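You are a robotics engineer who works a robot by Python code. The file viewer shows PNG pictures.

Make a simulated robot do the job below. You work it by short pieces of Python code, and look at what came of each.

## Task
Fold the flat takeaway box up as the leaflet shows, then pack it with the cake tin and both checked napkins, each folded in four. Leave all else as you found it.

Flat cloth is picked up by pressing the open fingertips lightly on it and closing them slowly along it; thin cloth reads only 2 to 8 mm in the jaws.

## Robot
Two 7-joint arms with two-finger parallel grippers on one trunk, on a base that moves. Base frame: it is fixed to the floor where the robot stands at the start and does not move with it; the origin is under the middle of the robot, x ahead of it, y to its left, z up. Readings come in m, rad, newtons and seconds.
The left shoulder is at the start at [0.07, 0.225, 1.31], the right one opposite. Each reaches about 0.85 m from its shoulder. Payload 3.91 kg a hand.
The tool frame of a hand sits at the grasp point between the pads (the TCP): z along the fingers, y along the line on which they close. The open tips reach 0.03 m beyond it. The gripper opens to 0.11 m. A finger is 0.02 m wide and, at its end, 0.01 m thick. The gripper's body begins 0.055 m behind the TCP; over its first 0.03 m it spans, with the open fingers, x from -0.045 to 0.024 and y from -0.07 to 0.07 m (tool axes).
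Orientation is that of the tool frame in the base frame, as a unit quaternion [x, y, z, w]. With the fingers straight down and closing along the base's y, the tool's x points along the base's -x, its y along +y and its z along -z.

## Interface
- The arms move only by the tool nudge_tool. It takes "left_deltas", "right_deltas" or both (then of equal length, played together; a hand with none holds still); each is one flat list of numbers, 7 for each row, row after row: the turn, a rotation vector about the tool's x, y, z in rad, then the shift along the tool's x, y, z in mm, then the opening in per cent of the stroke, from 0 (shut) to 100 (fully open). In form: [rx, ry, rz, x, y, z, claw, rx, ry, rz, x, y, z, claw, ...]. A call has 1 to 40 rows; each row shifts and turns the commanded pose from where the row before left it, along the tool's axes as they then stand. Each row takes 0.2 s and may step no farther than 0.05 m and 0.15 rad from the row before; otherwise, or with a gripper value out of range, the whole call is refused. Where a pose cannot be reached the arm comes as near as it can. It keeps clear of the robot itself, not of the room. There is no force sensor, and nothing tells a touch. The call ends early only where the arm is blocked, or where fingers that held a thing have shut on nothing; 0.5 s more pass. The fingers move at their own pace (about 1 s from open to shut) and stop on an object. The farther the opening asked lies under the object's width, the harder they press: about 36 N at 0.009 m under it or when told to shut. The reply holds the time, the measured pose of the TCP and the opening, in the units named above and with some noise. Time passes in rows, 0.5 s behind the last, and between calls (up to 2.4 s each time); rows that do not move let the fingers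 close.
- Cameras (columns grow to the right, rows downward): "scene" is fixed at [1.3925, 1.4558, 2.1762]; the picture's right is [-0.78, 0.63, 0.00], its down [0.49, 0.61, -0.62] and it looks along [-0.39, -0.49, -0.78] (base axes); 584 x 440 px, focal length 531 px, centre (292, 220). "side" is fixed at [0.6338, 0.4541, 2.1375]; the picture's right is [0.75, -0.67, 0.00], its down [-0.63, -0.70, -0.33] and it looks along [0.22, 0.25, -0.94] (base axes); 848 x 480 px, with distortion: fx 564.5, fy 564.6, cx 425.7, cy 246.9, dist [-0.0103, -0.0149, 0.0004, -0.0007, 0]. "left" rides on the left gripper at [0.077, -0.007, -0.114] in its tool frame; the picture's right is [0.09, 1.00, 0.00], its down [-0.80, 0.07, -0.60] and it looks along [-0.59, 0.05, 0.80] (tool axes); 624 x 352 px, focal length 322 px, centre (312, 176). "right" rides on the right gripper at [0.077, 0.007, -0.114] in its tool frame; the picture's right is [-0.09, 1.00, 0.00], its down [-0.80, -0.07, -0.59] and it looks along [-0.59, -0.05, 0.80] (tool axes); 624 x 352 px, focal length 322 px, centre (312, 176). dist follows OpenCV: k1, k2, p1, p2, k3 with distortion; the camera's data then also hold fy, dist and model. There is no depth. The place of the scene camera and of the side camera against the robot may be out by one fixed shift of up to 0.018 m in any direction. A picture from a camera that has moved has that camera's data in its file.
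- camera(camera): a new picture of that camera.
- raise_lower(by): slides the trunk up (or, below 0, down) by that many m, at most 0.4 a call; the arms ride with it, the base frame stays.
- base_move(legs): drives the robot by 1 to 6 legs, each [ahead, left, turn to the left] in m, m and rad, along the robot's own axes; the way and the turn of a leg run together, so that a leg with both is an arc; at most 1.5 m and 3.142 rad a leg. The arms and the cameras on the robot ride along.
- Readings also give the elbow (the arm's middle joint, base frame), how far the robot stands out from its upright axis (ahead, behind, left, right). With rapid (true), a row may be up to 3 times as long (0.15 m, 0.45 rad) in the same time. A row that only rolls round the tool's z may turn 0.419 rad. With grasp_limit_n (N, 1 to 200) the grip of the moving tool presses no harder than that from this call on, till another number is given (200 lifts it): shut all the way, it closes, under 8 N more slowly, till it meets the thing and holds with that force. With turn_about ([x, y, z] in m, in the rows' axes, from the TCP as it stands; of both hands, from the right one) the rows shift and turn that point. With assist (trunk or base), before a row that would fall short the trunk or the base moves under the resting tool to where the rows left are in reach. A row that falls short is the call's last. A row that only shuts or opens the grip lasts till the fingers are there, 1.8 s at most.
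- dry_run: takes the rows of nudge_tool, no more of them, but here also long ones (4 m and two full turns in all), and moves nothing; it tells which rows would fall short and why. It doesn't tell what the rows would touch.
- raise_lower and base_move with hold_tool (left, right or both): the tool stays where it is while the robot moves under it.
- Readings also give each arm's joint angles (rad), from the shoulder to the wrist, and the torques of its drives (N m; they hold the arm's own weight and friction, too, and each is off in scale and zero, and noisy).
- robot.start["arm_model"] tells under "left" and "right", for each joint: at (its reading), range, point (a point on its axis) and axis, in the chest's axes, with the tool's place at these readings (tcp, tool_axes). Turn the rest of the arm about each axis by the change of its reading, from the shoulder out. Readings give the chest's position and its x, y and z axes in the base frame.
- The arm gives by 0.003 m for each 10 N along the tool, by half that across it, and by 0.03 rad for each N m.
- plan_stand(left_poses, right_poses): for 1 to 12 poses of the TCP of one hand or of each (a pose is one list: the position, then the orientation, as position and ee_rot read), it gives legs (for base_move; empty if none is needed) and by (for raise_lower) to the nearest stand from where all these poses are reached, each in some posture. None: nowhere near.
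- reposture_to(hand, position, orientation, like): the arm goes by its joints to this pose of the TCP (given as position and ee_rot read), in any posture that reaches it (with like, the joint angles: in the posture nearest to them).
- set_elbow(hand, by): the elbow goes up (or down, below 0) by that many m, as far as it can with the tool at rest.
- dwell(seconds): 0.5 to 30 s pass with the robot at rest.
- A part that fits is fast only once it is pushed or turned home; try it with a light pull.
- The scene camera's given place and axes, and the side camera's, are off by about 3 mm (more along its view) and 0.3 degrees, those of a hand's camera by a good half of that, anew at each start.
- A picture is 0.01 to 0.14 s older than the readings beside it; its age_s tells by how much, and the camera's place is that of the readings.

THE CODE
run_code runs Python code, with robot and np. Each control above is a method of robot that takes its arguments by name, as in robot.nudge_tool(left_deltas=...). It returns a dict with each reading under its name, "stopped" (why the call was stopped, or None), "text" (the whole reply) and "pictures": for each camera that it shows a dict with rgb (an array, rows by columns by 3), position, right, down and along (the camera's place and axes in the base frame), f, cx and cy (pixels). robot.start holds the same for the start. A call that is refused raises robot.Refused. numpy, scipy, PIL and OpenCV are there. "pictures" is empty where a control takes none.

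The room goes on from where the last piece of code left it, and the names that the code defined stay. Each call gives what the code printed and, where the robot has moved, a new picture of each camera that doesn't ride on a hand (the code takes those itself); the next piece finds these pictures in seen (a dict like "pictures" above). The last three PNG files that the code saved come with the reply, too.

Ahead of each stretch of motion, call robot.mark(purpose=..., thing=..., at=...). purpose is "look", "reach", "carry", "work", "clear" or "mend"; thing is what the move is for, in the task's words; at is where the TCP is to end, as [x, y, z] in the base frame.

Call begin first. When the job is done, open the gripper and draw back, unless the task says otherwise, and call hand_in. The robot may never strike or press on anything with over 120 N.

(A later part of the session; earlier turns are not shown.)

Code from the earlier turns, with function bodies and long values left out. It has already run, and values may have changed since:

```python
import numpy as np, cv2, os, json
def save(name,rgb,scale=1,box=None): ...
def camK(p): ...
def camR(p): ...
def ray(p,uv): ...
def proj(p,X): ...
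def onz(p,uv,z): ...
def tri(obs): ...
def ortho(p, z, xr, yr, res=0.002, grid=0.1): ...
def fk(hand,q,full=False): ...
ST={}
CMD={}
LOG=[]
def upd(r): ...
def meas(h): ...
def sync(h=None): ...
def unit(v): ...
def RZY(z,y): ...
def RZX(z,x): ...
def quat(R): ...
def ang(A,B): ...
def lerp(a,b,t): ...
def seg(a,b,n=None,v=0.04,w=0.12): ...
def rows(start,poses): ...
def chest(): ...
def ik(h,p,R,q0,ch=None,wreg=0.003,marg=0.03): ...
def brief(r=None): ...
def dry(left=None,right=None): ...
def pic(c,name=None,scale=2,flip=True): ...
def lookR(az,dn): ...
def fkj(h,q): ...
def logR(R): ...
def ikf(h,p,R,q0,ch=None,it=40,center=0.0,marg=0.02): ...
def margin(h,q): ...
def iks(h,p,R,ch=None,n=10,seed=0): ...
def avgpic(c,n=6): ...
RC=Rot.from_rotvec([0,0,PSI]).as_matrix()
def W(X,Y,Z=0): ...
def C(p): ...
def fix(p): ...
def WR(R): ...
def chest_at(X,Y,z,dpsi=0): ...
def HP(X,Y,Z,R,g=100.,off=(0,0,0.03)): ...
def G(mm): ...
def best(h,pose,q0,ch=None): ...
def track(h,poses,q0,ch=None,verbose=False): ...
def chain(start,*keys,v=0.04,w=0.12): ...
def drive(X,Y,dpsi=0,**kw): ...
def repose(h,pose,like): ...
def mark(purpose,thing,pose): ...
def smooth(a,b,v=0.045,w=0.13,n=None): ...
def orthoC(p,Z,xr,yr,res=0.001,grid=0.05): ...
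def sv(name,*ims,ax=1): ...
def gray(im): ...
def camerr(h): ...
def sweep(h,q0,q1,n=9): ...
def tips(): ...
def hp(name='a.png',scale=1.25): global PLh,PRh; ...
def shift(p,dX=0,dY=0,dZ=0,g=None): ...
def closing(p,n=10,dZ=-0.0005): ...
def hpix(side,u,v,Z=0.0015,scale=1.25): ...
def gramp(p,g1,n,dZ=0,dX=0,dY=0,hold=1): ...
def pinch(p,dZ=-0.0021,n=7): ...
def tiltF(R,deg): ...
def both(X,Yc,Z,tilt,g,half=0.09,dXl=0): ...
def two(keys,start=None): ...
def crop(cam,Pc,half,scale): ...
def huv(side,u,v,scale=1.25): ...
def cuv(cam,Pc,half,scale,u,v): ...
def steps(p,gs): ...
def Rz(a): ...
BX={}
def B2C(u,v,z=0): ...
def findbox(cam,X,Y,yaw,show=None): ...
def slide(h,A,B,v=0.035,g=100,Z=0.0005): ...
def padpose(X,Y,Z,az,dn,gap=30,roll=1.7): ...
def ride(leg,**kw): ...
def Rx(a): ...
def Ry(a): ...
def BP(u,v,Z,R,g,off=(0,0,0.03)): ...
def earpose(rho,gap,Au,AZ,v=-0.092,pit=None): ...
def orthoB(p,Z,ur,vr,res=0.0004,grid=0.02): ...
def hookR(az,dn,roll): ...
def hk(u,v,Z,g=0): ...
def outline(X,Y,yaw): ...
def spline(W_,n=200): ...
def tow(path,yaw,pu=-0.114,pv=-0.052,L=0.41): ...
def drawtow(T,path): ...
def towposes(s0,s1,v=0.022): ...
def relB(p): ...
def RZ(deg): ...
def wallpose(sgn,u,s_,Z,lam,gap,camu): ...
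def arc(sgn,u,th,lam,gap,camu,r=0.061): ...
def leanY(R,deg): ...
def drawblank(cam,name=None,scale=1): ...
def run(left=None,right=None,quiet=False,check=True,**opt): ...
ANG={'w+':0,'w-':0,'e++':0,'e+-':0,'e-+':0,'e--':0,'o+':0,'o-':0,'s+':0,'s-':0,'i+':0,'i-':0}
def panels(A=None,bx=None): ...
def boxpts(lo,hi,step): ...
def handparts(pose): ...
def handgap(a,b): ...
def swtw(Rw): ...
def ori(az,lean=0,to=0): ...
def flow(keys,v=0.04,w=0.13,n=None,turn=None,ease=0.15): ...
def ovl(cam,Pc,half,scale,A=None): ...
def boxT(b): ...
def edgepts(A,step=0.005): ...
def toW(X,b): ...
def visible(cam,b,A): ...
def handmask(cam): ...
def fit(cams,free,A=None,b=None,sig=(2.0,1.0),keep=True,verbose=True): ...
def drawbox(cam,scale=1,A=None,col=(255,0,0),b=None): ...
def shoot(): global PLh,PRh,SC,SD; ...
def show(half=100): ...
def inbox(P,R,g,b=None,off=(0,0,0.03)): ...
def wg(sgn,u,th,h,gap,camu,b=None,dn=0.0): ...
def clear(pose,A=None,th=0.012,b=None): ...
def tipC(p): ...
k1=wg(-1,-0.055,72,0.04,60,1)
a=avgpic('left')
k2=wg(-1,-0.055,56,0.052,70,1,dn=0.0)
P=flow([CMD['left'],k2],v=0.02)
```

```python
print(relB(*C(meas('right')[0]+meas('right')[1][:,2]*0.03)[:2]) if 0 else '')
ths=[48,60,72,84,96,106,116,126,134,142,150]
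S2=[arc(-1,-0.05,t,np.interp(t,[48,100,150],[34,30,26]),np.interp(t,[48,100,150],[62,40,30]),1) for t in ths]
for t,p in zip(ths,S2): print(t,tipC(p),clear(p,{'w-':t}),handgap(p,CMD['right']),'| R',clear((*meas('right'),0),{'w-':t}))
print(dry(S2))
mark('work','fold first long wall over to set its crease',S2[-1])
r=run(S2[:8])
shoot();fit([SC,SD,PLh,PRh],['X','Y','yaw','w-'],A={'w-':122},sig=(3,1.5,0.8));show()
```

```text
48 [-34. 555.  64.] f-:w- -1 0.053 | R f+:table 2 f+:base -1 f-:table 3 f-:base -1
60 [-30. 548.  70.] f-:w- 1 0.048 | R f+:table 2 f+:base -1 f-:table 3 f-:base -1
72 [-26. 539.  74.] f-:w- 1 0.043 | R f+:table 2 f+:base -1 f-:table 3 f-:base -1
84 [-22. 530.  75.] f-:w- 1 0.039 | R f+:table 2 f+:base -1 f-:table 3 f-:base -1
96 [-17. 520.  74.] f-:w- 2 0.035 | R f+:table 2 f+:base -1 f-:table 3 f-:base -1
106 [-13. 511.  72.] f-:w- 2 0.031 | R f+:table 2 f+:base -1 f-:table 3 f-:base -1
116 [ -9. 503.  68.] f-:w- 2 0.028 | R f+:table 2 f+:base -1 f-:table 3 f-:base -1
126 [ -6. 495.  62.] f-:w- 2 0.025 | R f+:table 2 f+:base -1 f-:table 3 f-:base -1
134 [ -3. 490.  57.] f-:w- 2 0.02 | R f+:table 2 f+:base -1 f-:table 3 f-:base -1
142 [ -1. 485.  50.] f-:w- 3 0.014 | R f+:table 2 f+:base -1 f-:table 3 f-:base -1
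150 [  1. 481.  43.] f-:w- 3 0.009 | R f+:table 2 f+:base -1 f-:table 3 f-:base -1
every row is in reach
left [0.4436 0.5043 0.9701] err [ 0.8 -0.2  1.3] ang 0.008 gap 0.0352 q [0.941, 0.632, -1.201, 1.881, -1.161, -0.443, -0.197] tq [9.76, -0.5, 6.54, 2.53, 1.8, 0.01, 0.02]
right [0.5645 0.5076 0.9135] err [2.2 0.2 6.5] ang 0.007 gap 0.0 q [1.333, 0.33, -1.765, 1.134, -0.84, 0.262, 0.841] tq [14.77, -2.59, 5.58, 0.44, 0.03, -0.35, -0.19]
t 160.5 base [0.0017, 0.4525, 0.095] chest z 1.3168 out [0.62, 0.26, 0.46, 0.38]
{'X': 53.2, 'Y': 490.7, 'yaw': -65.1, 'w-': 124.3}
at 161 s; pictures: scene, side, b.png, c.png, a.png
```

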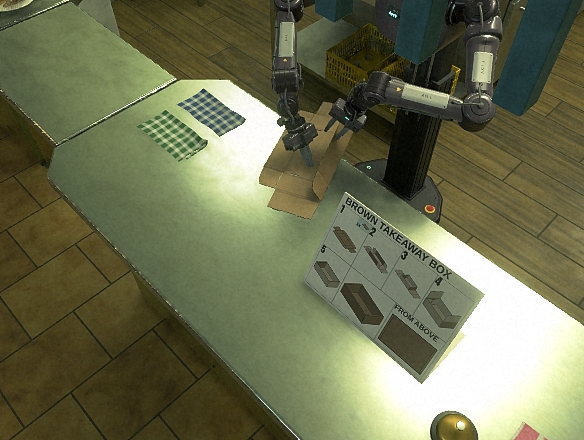

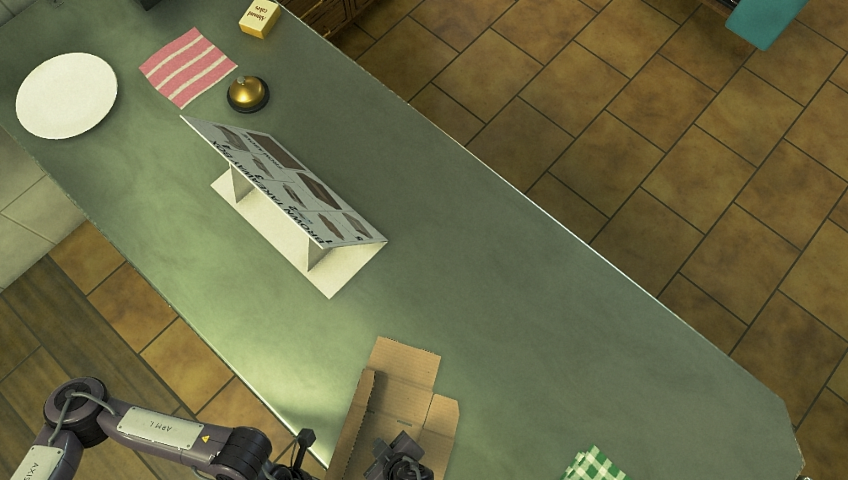

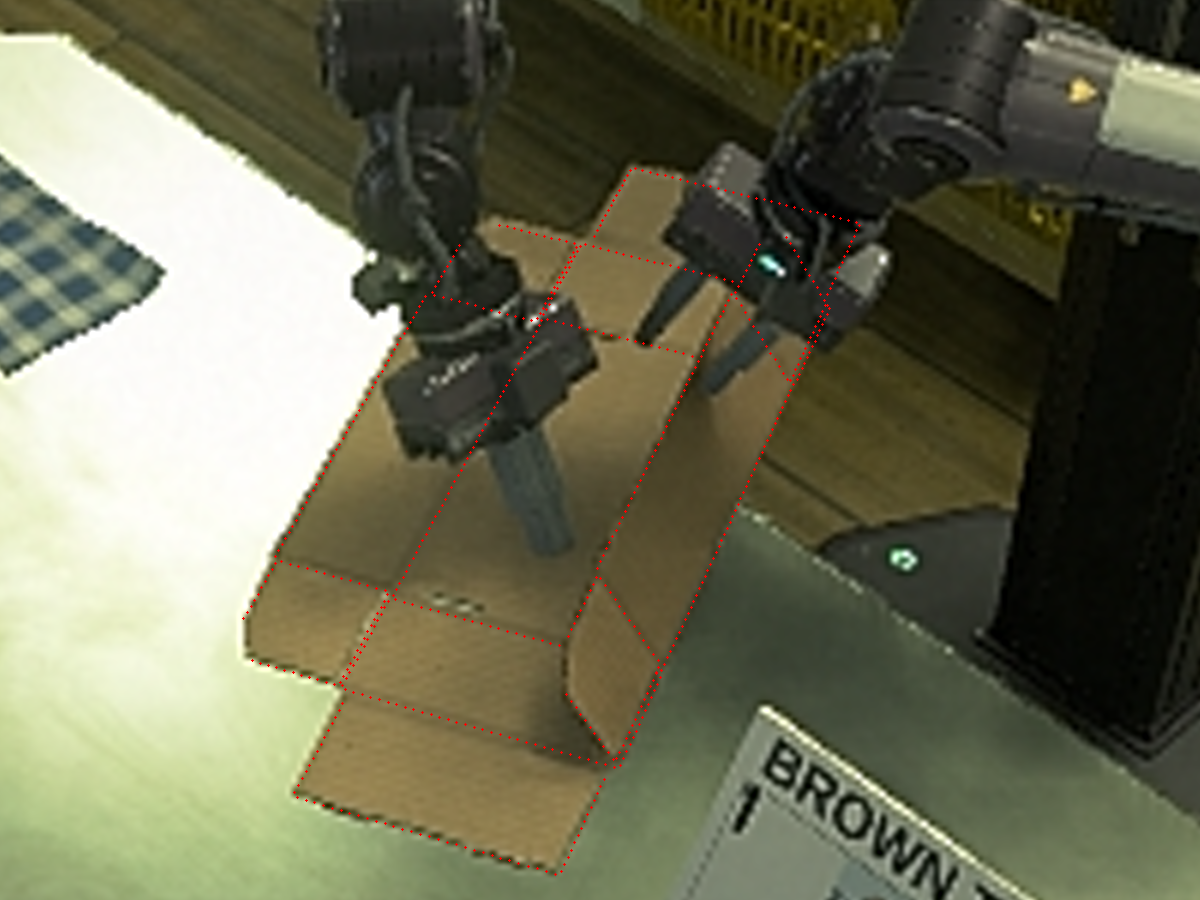

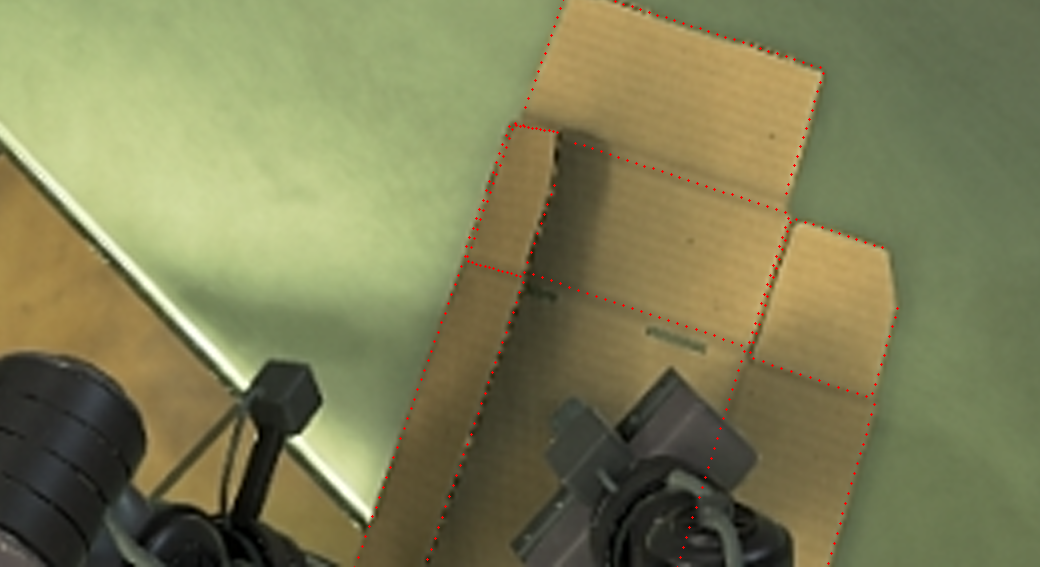

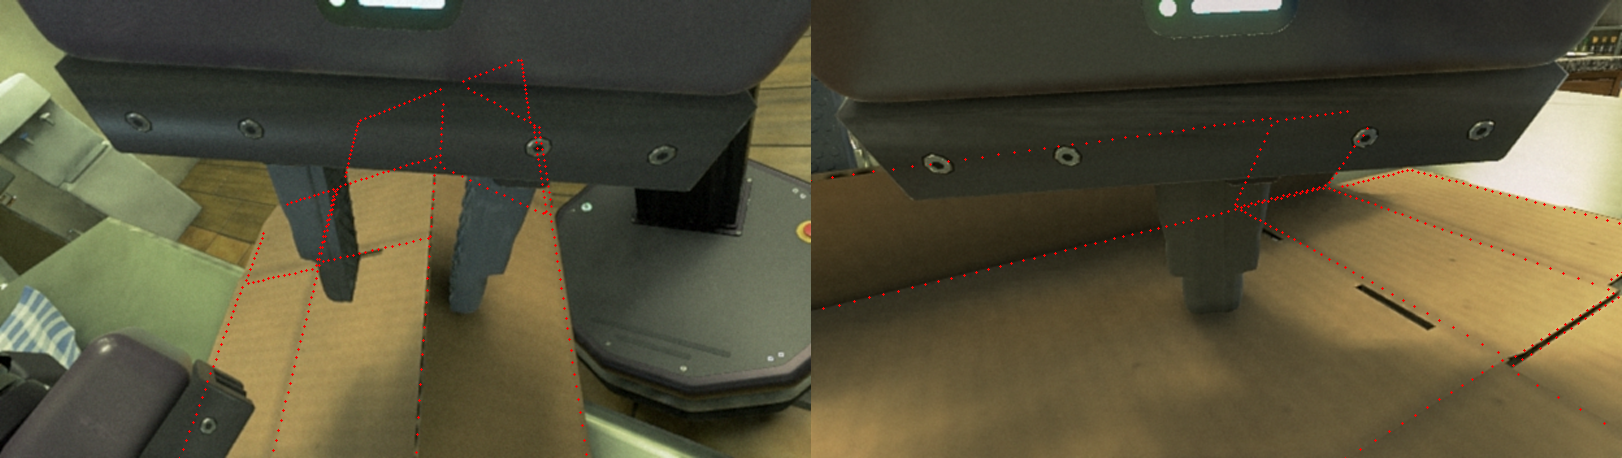

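```python
ths=[134,142,150]
S3=[arc(-1,-0.052,t,l,g,1) for t,l,g in zip(ths,[33,38,42],[32,30,28])]
for t,p in zip(ths,S3): print(t,tipC(p),clear(p,{'w-':t}),handgap(p,CMD['right']))
r=run(S3,quiet=True)
shoot();fit([SC,SD,PLh,PRh],['X','Y','yaw','w-'],A={'w-':148},sig=(3,1.5,0.8));show();TH1=ANG['w-']
ths=[138,122,106,90,74,62]
S4=[arc(-1,-0.052,t,l,g,1) for t,l,g in zip(ths,[38,32,26,21,18,18],[36,48,60,70,76,80])]
for t,p in zip(ths,S4): print(t,tipC(p),clear(p,{'w-':max(t,96)}),handgap(p,CMD['right']))
r=run(S4)
shoot()
for a0 in (70,85,98): fit([SC,SD,PLh],['w-'],A={'w-':a0},sig=(3,1.5,0.8))
show()
```

```text
134 [ -4. 491.  58.] f-:w- 2 0.025
142 [ -2. 487.  52.] f-:w- 3 0.024
150 [ -1. 484.  45.] f-:w- 1 0.025
{'X': 53.4, 'Y': 489.3, 'yaw': -64.6, 'w-': 143.4}
138 [ -2. 485.  57.] f-:w- 2 0.022
122 [ -6. 492.  69.] f-:w- 2 0.023
106 [-10. 500.  76.] f-:w- 2 0.023
90 [-14. 511.  77.] f-:w- 8 0.025
74 [-20. 523.  73.]  0.029
62 [-24. 531.  68.]  0.032
left [0.4236 0.5341 0.9768] err [ 0.4 -0.5  0.5] ang 0.003 gap 0.08 q [1.127, 0.644, -1.351, 1.925, -1.304, -0.372, 0.009] tq [10.6, -0.43, 6.33, 2.3, 0.75, 0.04, 0.13]
right [0.5648 0.5075 0.9135] err [2.5 0.1 6.5] ang 0.009 gap 0.0 q [1.335, 0.332, -1.765, 1.138, -0.84, 0.26, 0.843] tq [14.57, -2.92, 5.33, 0.91, -0.26, -0.32, -0.1]
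t 163.7 base [0.0017, 0.4525, 0.093] chest z 1.3163 out [0.62, 0.26, 0.46, 0.38]
{'w-': 72.9}
{'w-': 72.9}
{'w-': 72.8}
at 164 s; pictures: scene, side, b.png, c.png, a.png
```

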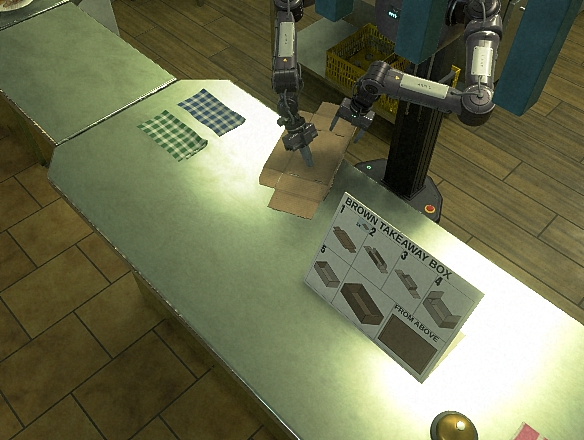

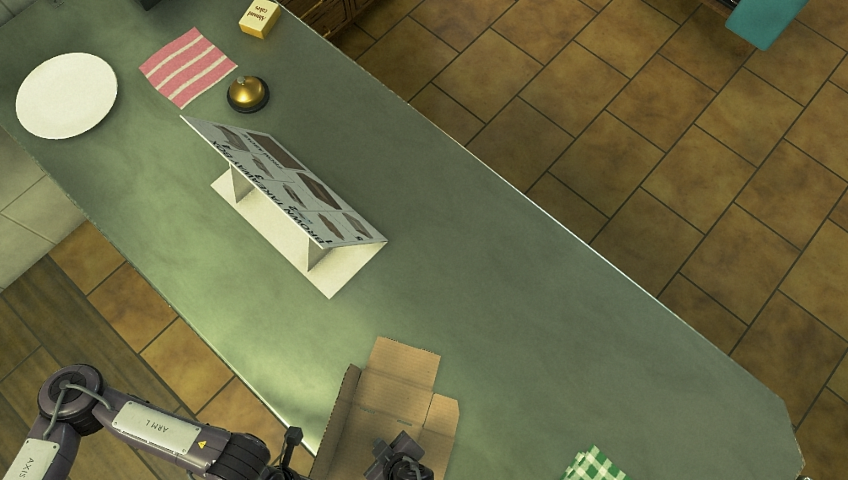

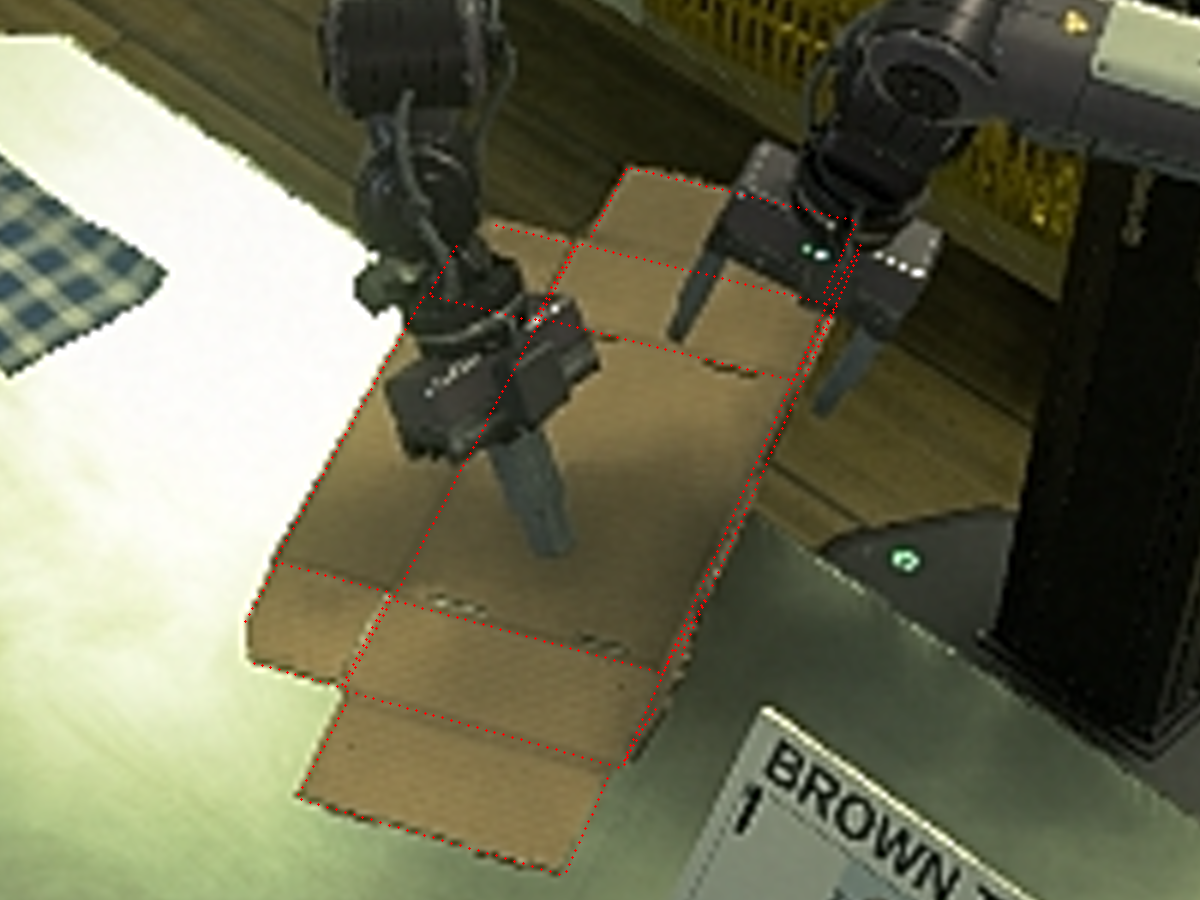

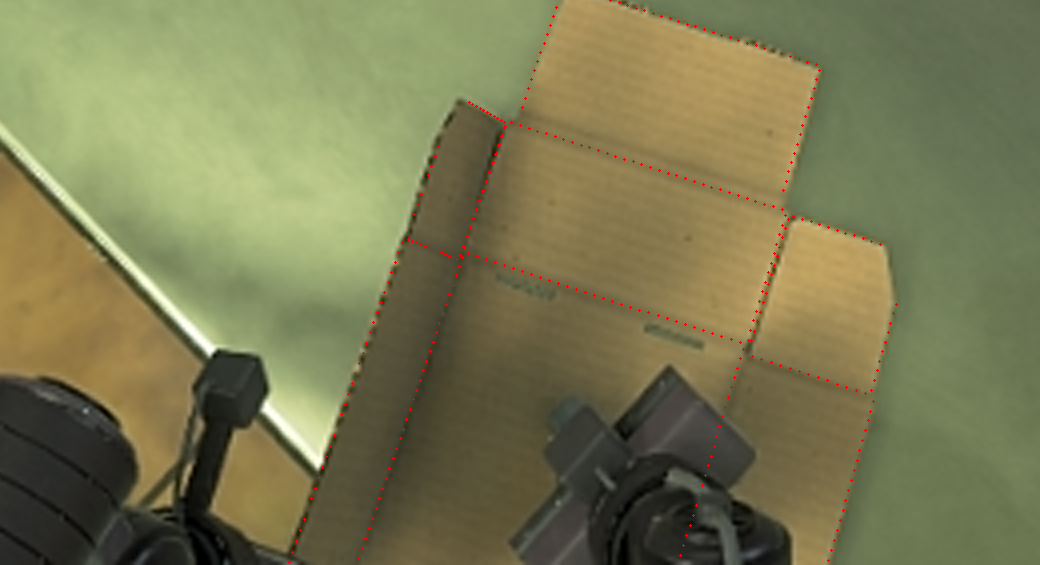

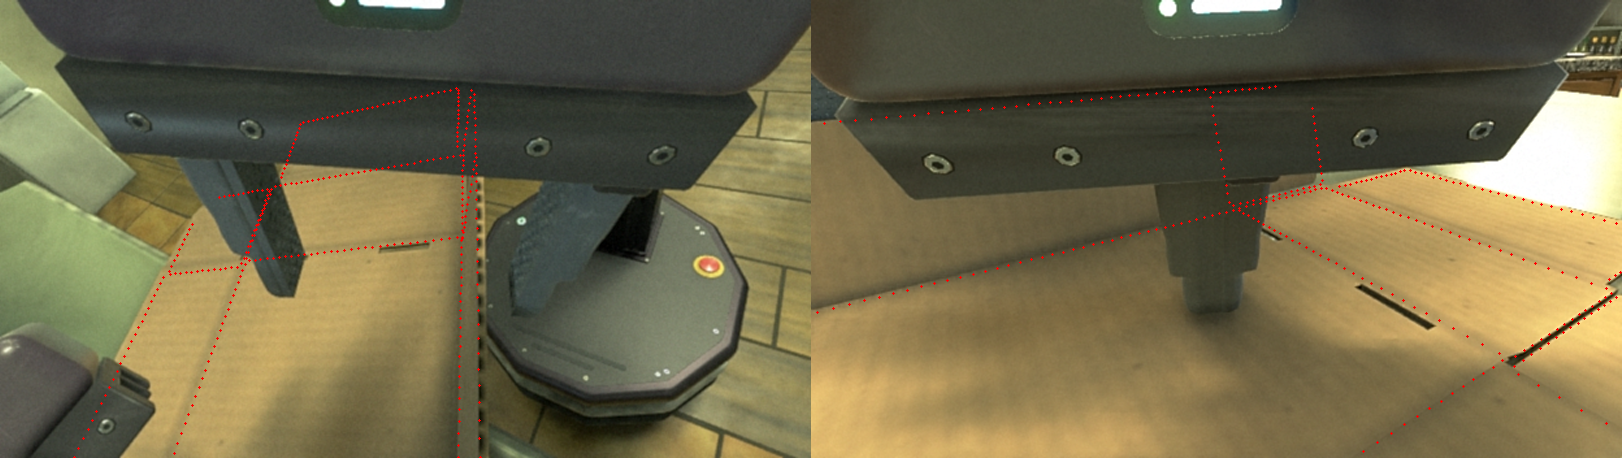

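```python
print(LOG[-2])
print(S3[-1][0].round(4))
print(LOG[-3])
```

```text
time_s: 161.6
left_position: [0.4454, 0.5004, 0.9536]
left_ee_rot: [0.902, 0.243, 0.093, 0.344]
left_finger_gap: 0.03
left_joint angles: [0.757, 0.77, -1.189, 1.925, -0.756, -0.374, -0.49]
left_joint torques: [6.74, -0.64, 3.91, 1.68, 1.05, -0.15, 0.08]
left_elbow: [0.195, 0.892, 1.156]
right_position: [0.5645, 0.5076, 0.9135]
right_ee_rot: [0.715, -0.65, -0.187, -0.178]
right_finger_gap: 0.0
right_joint angles: [1.333, 0.328, -1.766, 1.127, -0.838, 0.262, 0.84]
right_joint torques: [14.77, -4.09, 5.49, 1.26, -0.11, -0.01, -0.09]
right_elbow: [0.381, 0.183, 1.245]
left joints allow a turn about the tool's z of: [3.142, -4.189]
trunk travel left (down, up): [-0.812, 0.128]
robot x, y, heading: [0.0017, 0.4526, 0.095]
stands out: [0.62, 0.26, 0.5, 0.38]
chest position: [0.0048, 0.4529, 1.317]
chest axes: [[0.9956, 0.0934, -0.0012], [-0.0934, 0.9956, -0.0007], [0.0011, 0.0008, 1.0]]
[0.4455 0.4987 0.9478]
time_s: 160.5
left_position: [0.4436, 0.5043, 0.9701]
left_ee_rot: [0.937, 0.253, 0.06, 0.231]
left_finger_gap: 0.0352
left_joint angles: [0.941, 0.632, -1.201, 1.881, -1.161, -0.443, -0.197]
left_joint torques: [9.76, -0.5, 6.54, 2.53, 1.8, 0.01, 0.02]
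left_elbow: [0.245, 0.863, 1.174]
right_position: [0.5645, 0.5076, 0.9135]
right_ee_rot: [0.715, -0.65, -0.189, -0.177]
right_finger_gap: 0.0
right_joint angles: [1.333, 0.33, -1.765, 1.134, -0.84, 0.262, 0.841]
right_joint torques: [14.77, -2.59, 5.58, 0.44, 0.03, -0.35, -0.19]
right_elbow: [0.381, 0.182, 1.245]
left joints allow a turn about the tool's z of: [2.967, -3.316]
trunk travel left (down, up): [-0.812, 0.128]
robot x, y, heading: [0.0017, 0.4525, 0.095]
stands out: [0.62, 0.26, 0.46, 0.38]
chest position: [0.007, 0.452, 1.3168]
chest axes: [[0.9956, 0.0933, -0.0028], [-0.0933, 0.9956, 0.0002], [0.0028, 0.0, 1.0]]
at 164 s; pictures: none, as the robot has not moved
```

```python
ANG['w-']=72.8
B1=dict(BX);B2=dict(BX,X=0.053,Y=0.503,yaw=np.radians(-115))
UG=0.04
def withB(b,f,*a,**k):
    old=dict(BX);BX.update(b)
    try: return f(*a,**k)
    finally: BX.update(old)
g0=wg(-1,UG,73,0.040,26,1)
print('R az',swtw(CMD['right'][1]))
r1=shift(CMD['right'],dz=0.05) if 0 else None
w2R=withB(B2,wallpose,1,-0.08,0.115,0.045,48,60,1)
print(tipC(w2R),swtw(w2R[1]))
Rm=ori(20,30,-90)
ra=(CMD['right'][0]-CMD['right'][1][:,2]*0.06,CMD['right'][1],0.)
rb=HP(0.03,0.33,0.10,Rm,G(20))
PRa=flow([CMD['right'],ra,rb],v=0.04)
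PLa=[CMD['left']]*2+flow([CMD['left'],wg(-1,-0.01,73,0.052,50,1),g0],v=0.02)
n=max(len(PRa),len(PLa))
for i in range(n):
    a=PLa[min(i,len(PLa)-1)];b=PRa[min(i,len(PRa)-1)];print(tipC(a),clear(a),'|',tipC(b),clear(b),handgap(a,b))
def blerp(a,b,t): return {k:a[k]+(b[k]-a[k])*t for k in a}
def ease(n,e=0.2):
    t=(np.arange(n)+0.5)/n;wt=np.minimum(1,np.minimum(t,1-t)/e+0.1);return np.cumsum(wt)/wt.sum()
TL=[wg(-1,UG,73,0.040,0,1,blerp(B1,B2,t)) for t in ease(11)]
PRb=flow([rb,w2R],n=11)
for a,b,t in zip(TL,PRb,ease(11)): print(tipC(a),tipC(b),clear(b,b=blerp(B1,B2,t)),handgap(a,b))
print(dry(PLa+[PLa[-1]]*(n-len(PLa))+TL,PRa+[PRa[-1]]*(n-len(PRa))+PRb))
print(track('left',PLa+TL,ST['left_joint angles'])[0]);print(track('right',PRa+PRb,ST['right_joint angles']))
```

```text
R az (array([ 5.23598776e-01, -3.06851968e-18,  0.00000000e+00]), np.float64(-90.0))
[-93. 380.  67.] (array([ 0.75926664, -0.35405185,  0.        ]), np.float64(-24.999999999999993))
[-24. 531.  68.]  | [108. 511.   8.] f+:table 3 f+:base -0 f-:table 3 f-:base -0 0.032
[-24. 531.  68.]  | [108. 504.  22.]  0.033
[-20. 541.  64.]  | [108. 494.  42.]  0.04
[-11. 554.  58.]  | [108. 483.  54.]  0.048
[ -1. 565.  53.]  | [107. 473.  59.]  0.061
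[ 11. 573.  49.]  | [105. 463.  63.]  0.073
[ 24. 580.  45.]  | [104. 453.  67.]  0.083
[ 40. 585.  42.] f+:w- 12 | [102. 444.  71.]  0.095
[ 51. 587.  40.] f+:w- 12 f-:w- 11 | [101. 434.  74.]  0.108
[ 51. 587.  40.] f+:w- 12 f-:w- 11 | [ 99. 425.  78.]  0.12
[ 51. 587.  40.] f+:w- 12 f-:w- 11 | [ 96. 416.  81.]  0.13
[ 51. 587.  40.] f+:w- 12 f-:w- 11 | [ 94. 408.  83.]  0.139
[ 51. 587.  40.] f+:w- 12 f-:w- 11 | [ 91. 399.  86.]  0.145
[ 51. 587.  40.] f+:w- 12 f-:w- 11 | [ 88. 391.  88.]  0.151
[ 51. 587.  40.] f+:w- 12 f-:w- 11 | [ 85. 384.  90.]  0.155
[ 51. 587.  40.] f+:w- 12 f-:w- 11 | [ 82. 376.  92.]  0.158
[ 51. 587.  40.] f+:w- 12 f-:w- 11 | [ 78. 369.  94.]  0.162
[ 51. 587.  40.] f+:w- 12 f-:w- 11 | [ 74. 363.  95.]  0.165
[ 51. 587.  40.] f+:w- 12 f-:w- 11 | [ 70. 357.  96.]  0.166
[ 51. 587.  40.] f+:w- 12 f-:w- 11 | [ 66. 352.  97.]  0.167
[ 51. 587.  40.] f+:w- 12 f-:w- 11 | [ 61. 347.  98.]  0.17
[ 51. 587.  40.] f+:w- 12 f-:w- 11 | [ 56. 342.  99.]  0.174
[ 51. 587.  40.] f+:w- 12 f-:w- 11 | [ 51. 338.  99.]  0.179
[ 51. 587.  40.] f+:w- 12 f-:w- 11 | [ 45. 335. 100.]  0.182
[ 51. 587.  40.] f+:w- 12 f-:w- 11 | [ 40. 333. 100.]  0.184
[ 51. 587.  40.] f+:w- 12 f-:w- 11 | [ 35. 331. 100.]  0.184
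[ 51. 587.  40.] f+:w- 12 f-:w- 11 | [ 32. 330. 100.]  0.184
[ 51. 587.  40.] f+:w- 12 f-:w- 11 | [ 30. 330. 100.]  0.184
[ 54. 588.  40.] [ 24. 332.  99.]  0.182
[ 61. 589.  40.] [ 12. 337.  95.]  0.181
[ 71. 589.  40.] [ -0. 342.  92.]  0.181
[ 80. 588.  40.] [-13. 347.  89.]  0.181
[ 89. 587.  40.] [-25. 353.  85.]  0.183
[ 97. 585.  40.] [-37. 358.  82.]  0.186
[105. 582.  40.] [-50. 363.  79.]  0.19
[113. 578.  40.] [-62. 368.  75.]  0.195
[120. 573.  40.] [-75. 373.  72.]  0.201
[125. 569.  40.] [-87. 378.  69.]  0.207
[127. 567.  40.] [-93. 380.  67.]  0.21
every row is in reach
margin 0.22 at 0 [1.2, 0.66, -1.44, 1.92, -1.25, -0.33, 0.01] err 0.0000 elbow>0.35
('margin 0.24 at 38 [0.76, 1.42, -1.47, 2.27, -0.33, -0.07, -0.65] err 0.0000 elbow>0.36', array([ 0.76466134,  1.41674372, -1.46651925,  2.27397063, -0.32685125,
       -0.07082715, -0.65234178]))
at 164 s; pictures: scene, side
```

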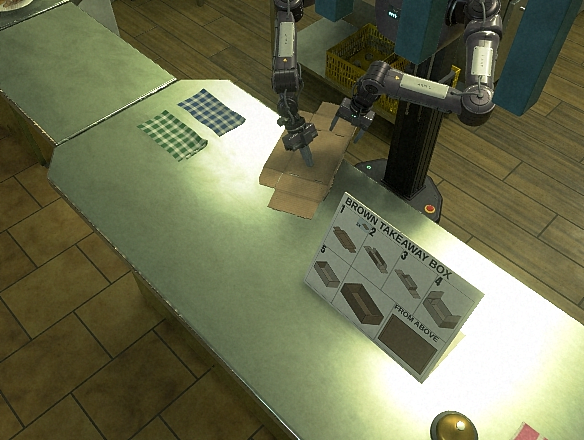

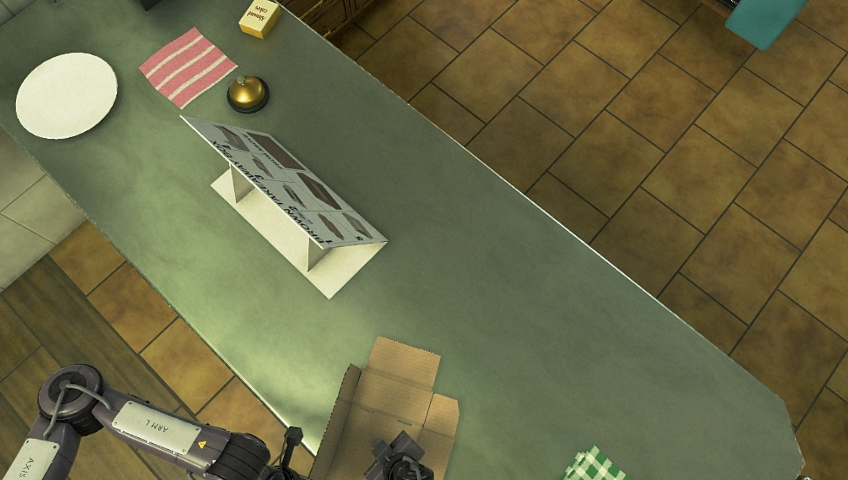

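```python
ra=(CMD['right'][0]-CMD['right'][1][:,2]*0.03+RC@np.array([0,-0.015,0.012]),CMD['right'][1],0.)
PRa=flow([CMD['right'],ra,w2R],v=0.03)
PLa=[CMD['left']]*1+flow([CMD['left'],wg(-1,-0.01,73,0.052,50,1),wg(-1,UG,73,0.040,20,1)],v=0.018)
PLa+=[wg(-1,UG,73,0.040,0,1)]*3
n=max(len(PRa),len(PLa))
for i in range(n):
    a=PLa[min(i,len(PLa)-1)];b=PRa[min(i,len(PRa)-1)];print(tipC(a),clear(a),'|',tipC(b),clear(b),handgap(a,b))
mark('reach','first long wall of the box (to turn the blank)',PLa[-1])
r=run(PLa,PRa)
shoot();fit([SC,SD,PLh,PRh],['X','Y','yaw','w-'],sig=(2,0.8));show()
```

```text
[-24. 531.  68.]  | [108. 511.   6.] f+:table 1 f+:base -1 f-:table 1 f-:base -1 0.032
[-21. 539.  65.]  | [109. 503.  18.] f+:base 10 f-:base 10 0.032
[-13. 551.  60.]  | [108. 492.  33.]  0.046
[ -5. 561.  55.]  | [107. 482.  40.]  0.055
[  5. 569.  51.]  | [105. 472.  44.]  0.064
[ 16. 576.  48.]  | [101. 463.  47.]  0.072
[ 28. 582.  44.] f+:w- 12 | [ 95. 454.  51.]  0.08
[ 42. 586.  41.] f+:w- 9 | [ 88. 445.  53.]  0.093
[ 51. 587.  40.] f+:w- 9 f-:w- 8 | [ 79. 437.  56.]  0.104
[ 51. 587.  40.] f+:w- -1 f-:w- -1 | [ 69. 429.  58.]  0.112
[ 51. 587.  40.] f+:w- -1 f-:w- -1 | [ 56. 422.  60.]  0.119
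[ 51. 587.  40.] f+:w- -1 f-:w- -1 | [ 43. 415.  62.]  0.122
[ 51. 587.  40.] f+:w- -1 f-:w- -1 | [ 28. 408.  63.]  0.124
[ 51. 587.  40.] f+:w- -1 f-:w- -1 | [ 11. 402.  65.]  0.126
[ 51. 587.  40.] f+:w- -1 f-:w- -1 | [ -7. 397.  66.]  0.131
[ 51. 587.  40.] f+:w- -1 f-:w- -1 | [-27. 392.  66.]  0.137
[ 51. 587.  40.] f+:w- -1 f-:w- -1 | [-48. 387.  67.]  0.147
[ 51. 587.  40.] f+:w- -1 f-:w- -1 | [-70. 383.  67.]  0.159
[ 51. 587.  40.] f+:w- -1 f-:w- -1 | [-85. 381.  67.]  0.167
[ 51. 587.  40.] f+:w- -1 f-:w- -1 | [-93. 380.  67.]  0.171
left [0.4942 0.5961 0.9488] err [ 1.2 -1.1  0.2] ang 0.005 gap 0.002 q [1.164, 0.677, -1.389, 1.641, -1.213, -0.25, -0.29] tq [11.33, -0.06, 6.59, 1.47, 0.76, -0.14, 0.07]
right [0.3663 0.3489 0.9671] err [-0.3  0.2 -0.3] ang 0.004 gap 0.061 q [1.264, 1.419, -2.011, 2.29, -0.237, -0.07, -0.637] tq [8.56, 1.63, 7.22, 3.39, 1.15, 0.22, -0.23]
t 168.9 base [0.0017, 0.4525, 0.095] chest z 1.3168 out [0.58, 0.26, 0.47, 0.59]
{'X': 56.8, 'Y': 486.5, 'yaw': -64.4, 'w-': 73.1}
at 169 s; pictures: scene, side, b.png, c.png, a.png
```

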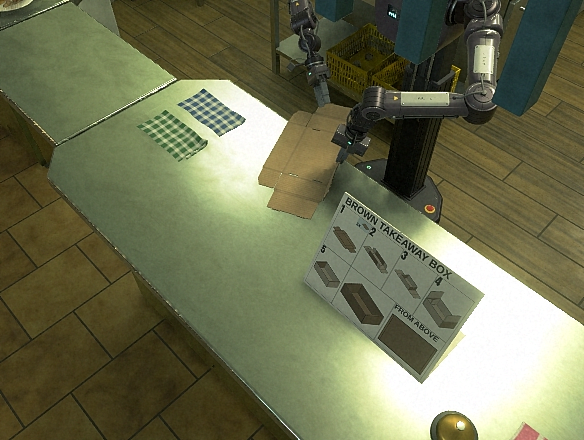

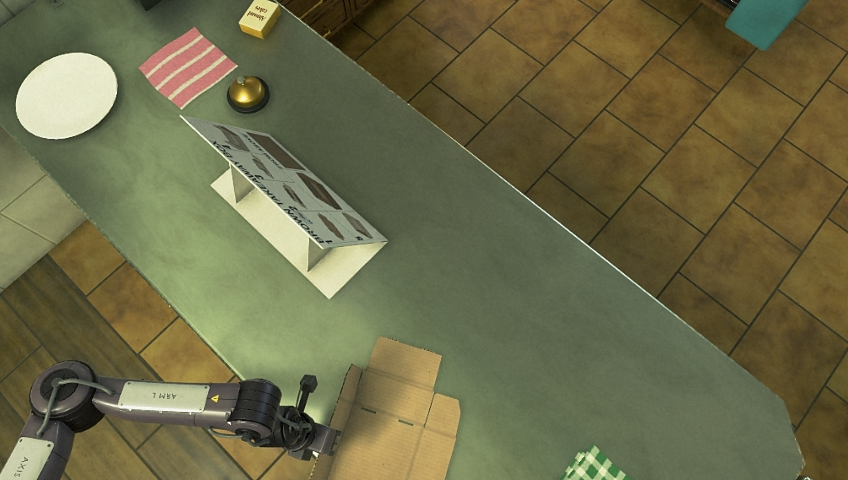

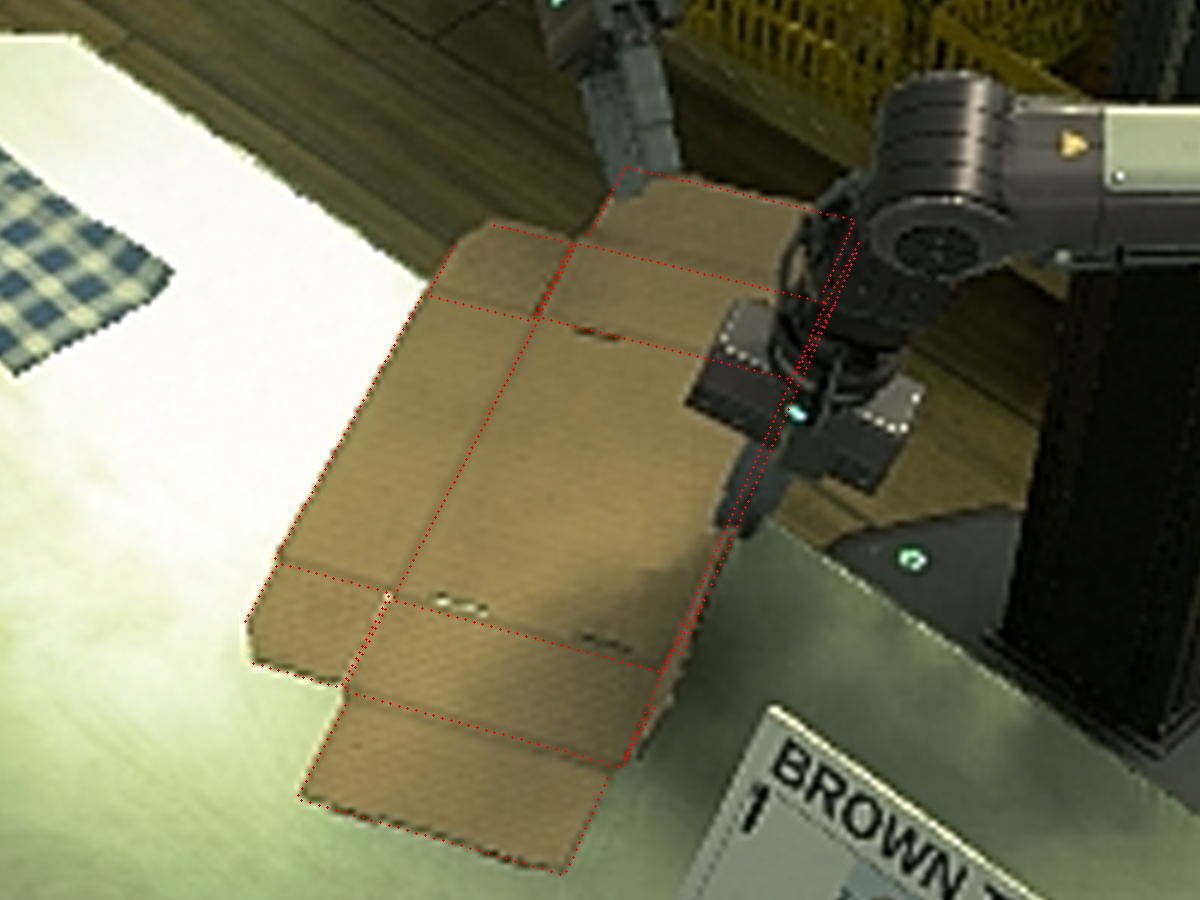

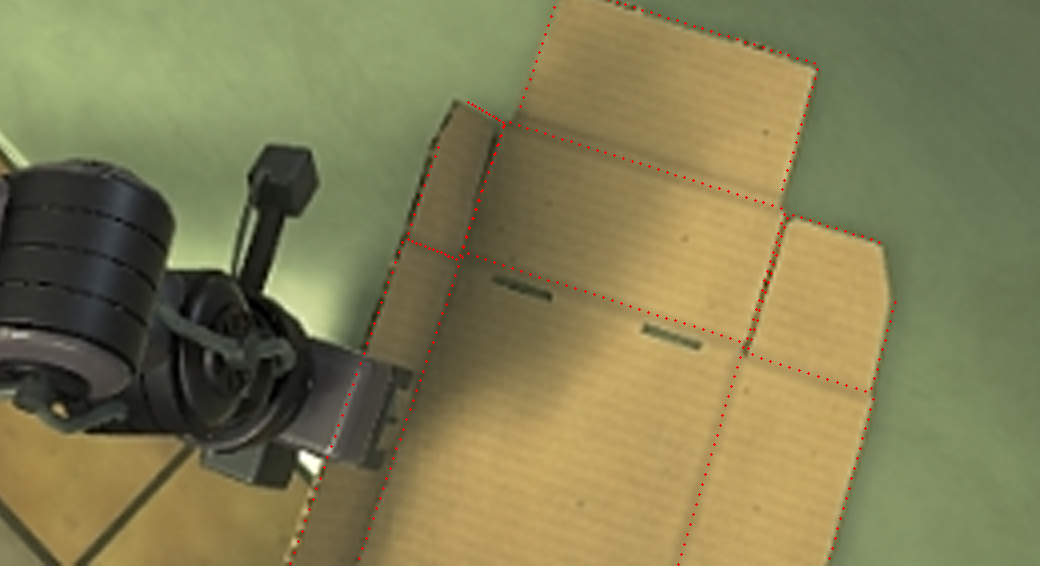

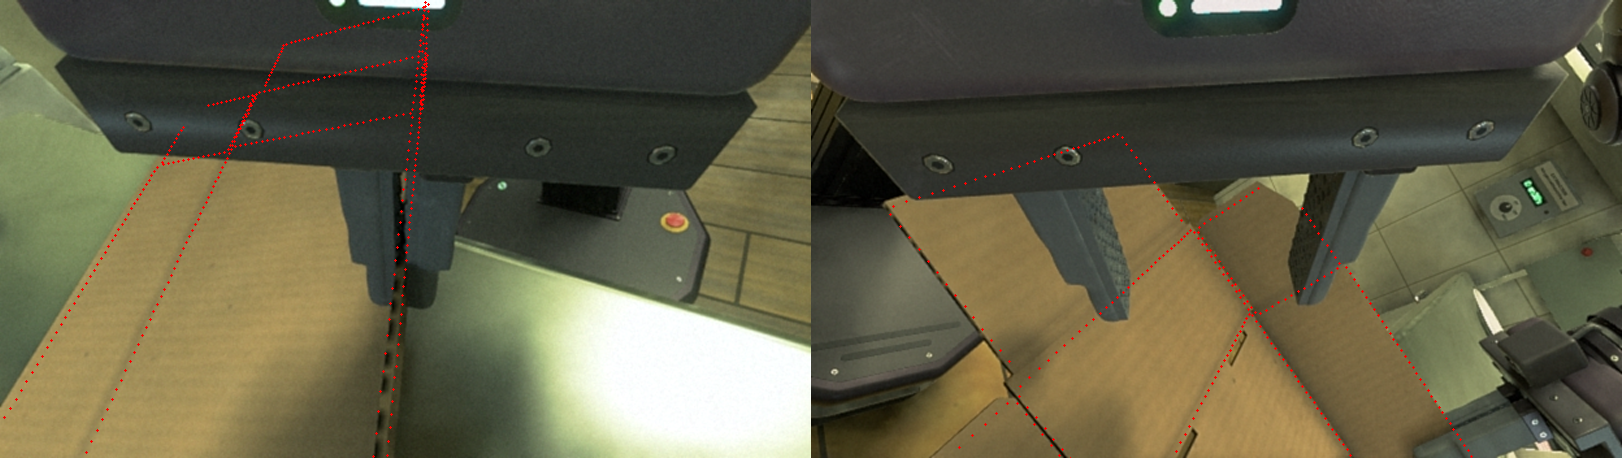

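```python
def withbox(pose,b0,b1):
    "pose carried rigidly with the box from b0 to b1"
    R0,t0=boxT(b0);R1,t1=boxT(b1);D=R1@R0.T;c=D@(C(pose[0])-t0)+t1
    return (W(*c),RC@D@RC.T@pose[1],pose[2])
B1=dict(BX)
TL=[withbox(CMD['left'],B1,blerp(B1,B2,t)) for t in ease(11)]
mark('carry','flat takeaway box (turn it so the second wall overhangs)',TL[-1])
r=run(TL)
BX.update(B2)
shoot();fit([SC,SD,PLh,PRh],['X','Y','yaw','w-'],sig=(2,0.8));show()
```

```text
left [0.5803 0.5887 0.9488] err [ 2.4 -0.5  0.2] ang 0.003 gap 0.002 q [1.45, 0.241, -1.775, 0.857, -1.251, 0.351, -1.358] tq [14.39, -0.89, 5.25, 0.18, 0.45, 0.08, 0.14]
right [0.3662 0.3486 0.967 ] err [-0.4 -0.1 -0.4] ang 0.004 gap 0.061 q [1.262, 1.421, -2.011, 2.292, -0.236, -0.07, -0.639] tq [8.68, 1.58, 7.28, 3.21, 1.12, 0.26, -0.18]
t 171.8 base [0.0017, 0.4525, 0.095] chest z 1.3168 out [0.7, 0.26, 0.35, 0.59]
{'X': 56.0, 'Y': 503.8, 'yaw': -115.1, 'w-': 70.7}
at 172 s; pictures: scene, side, b.png, c.png, a.png
```

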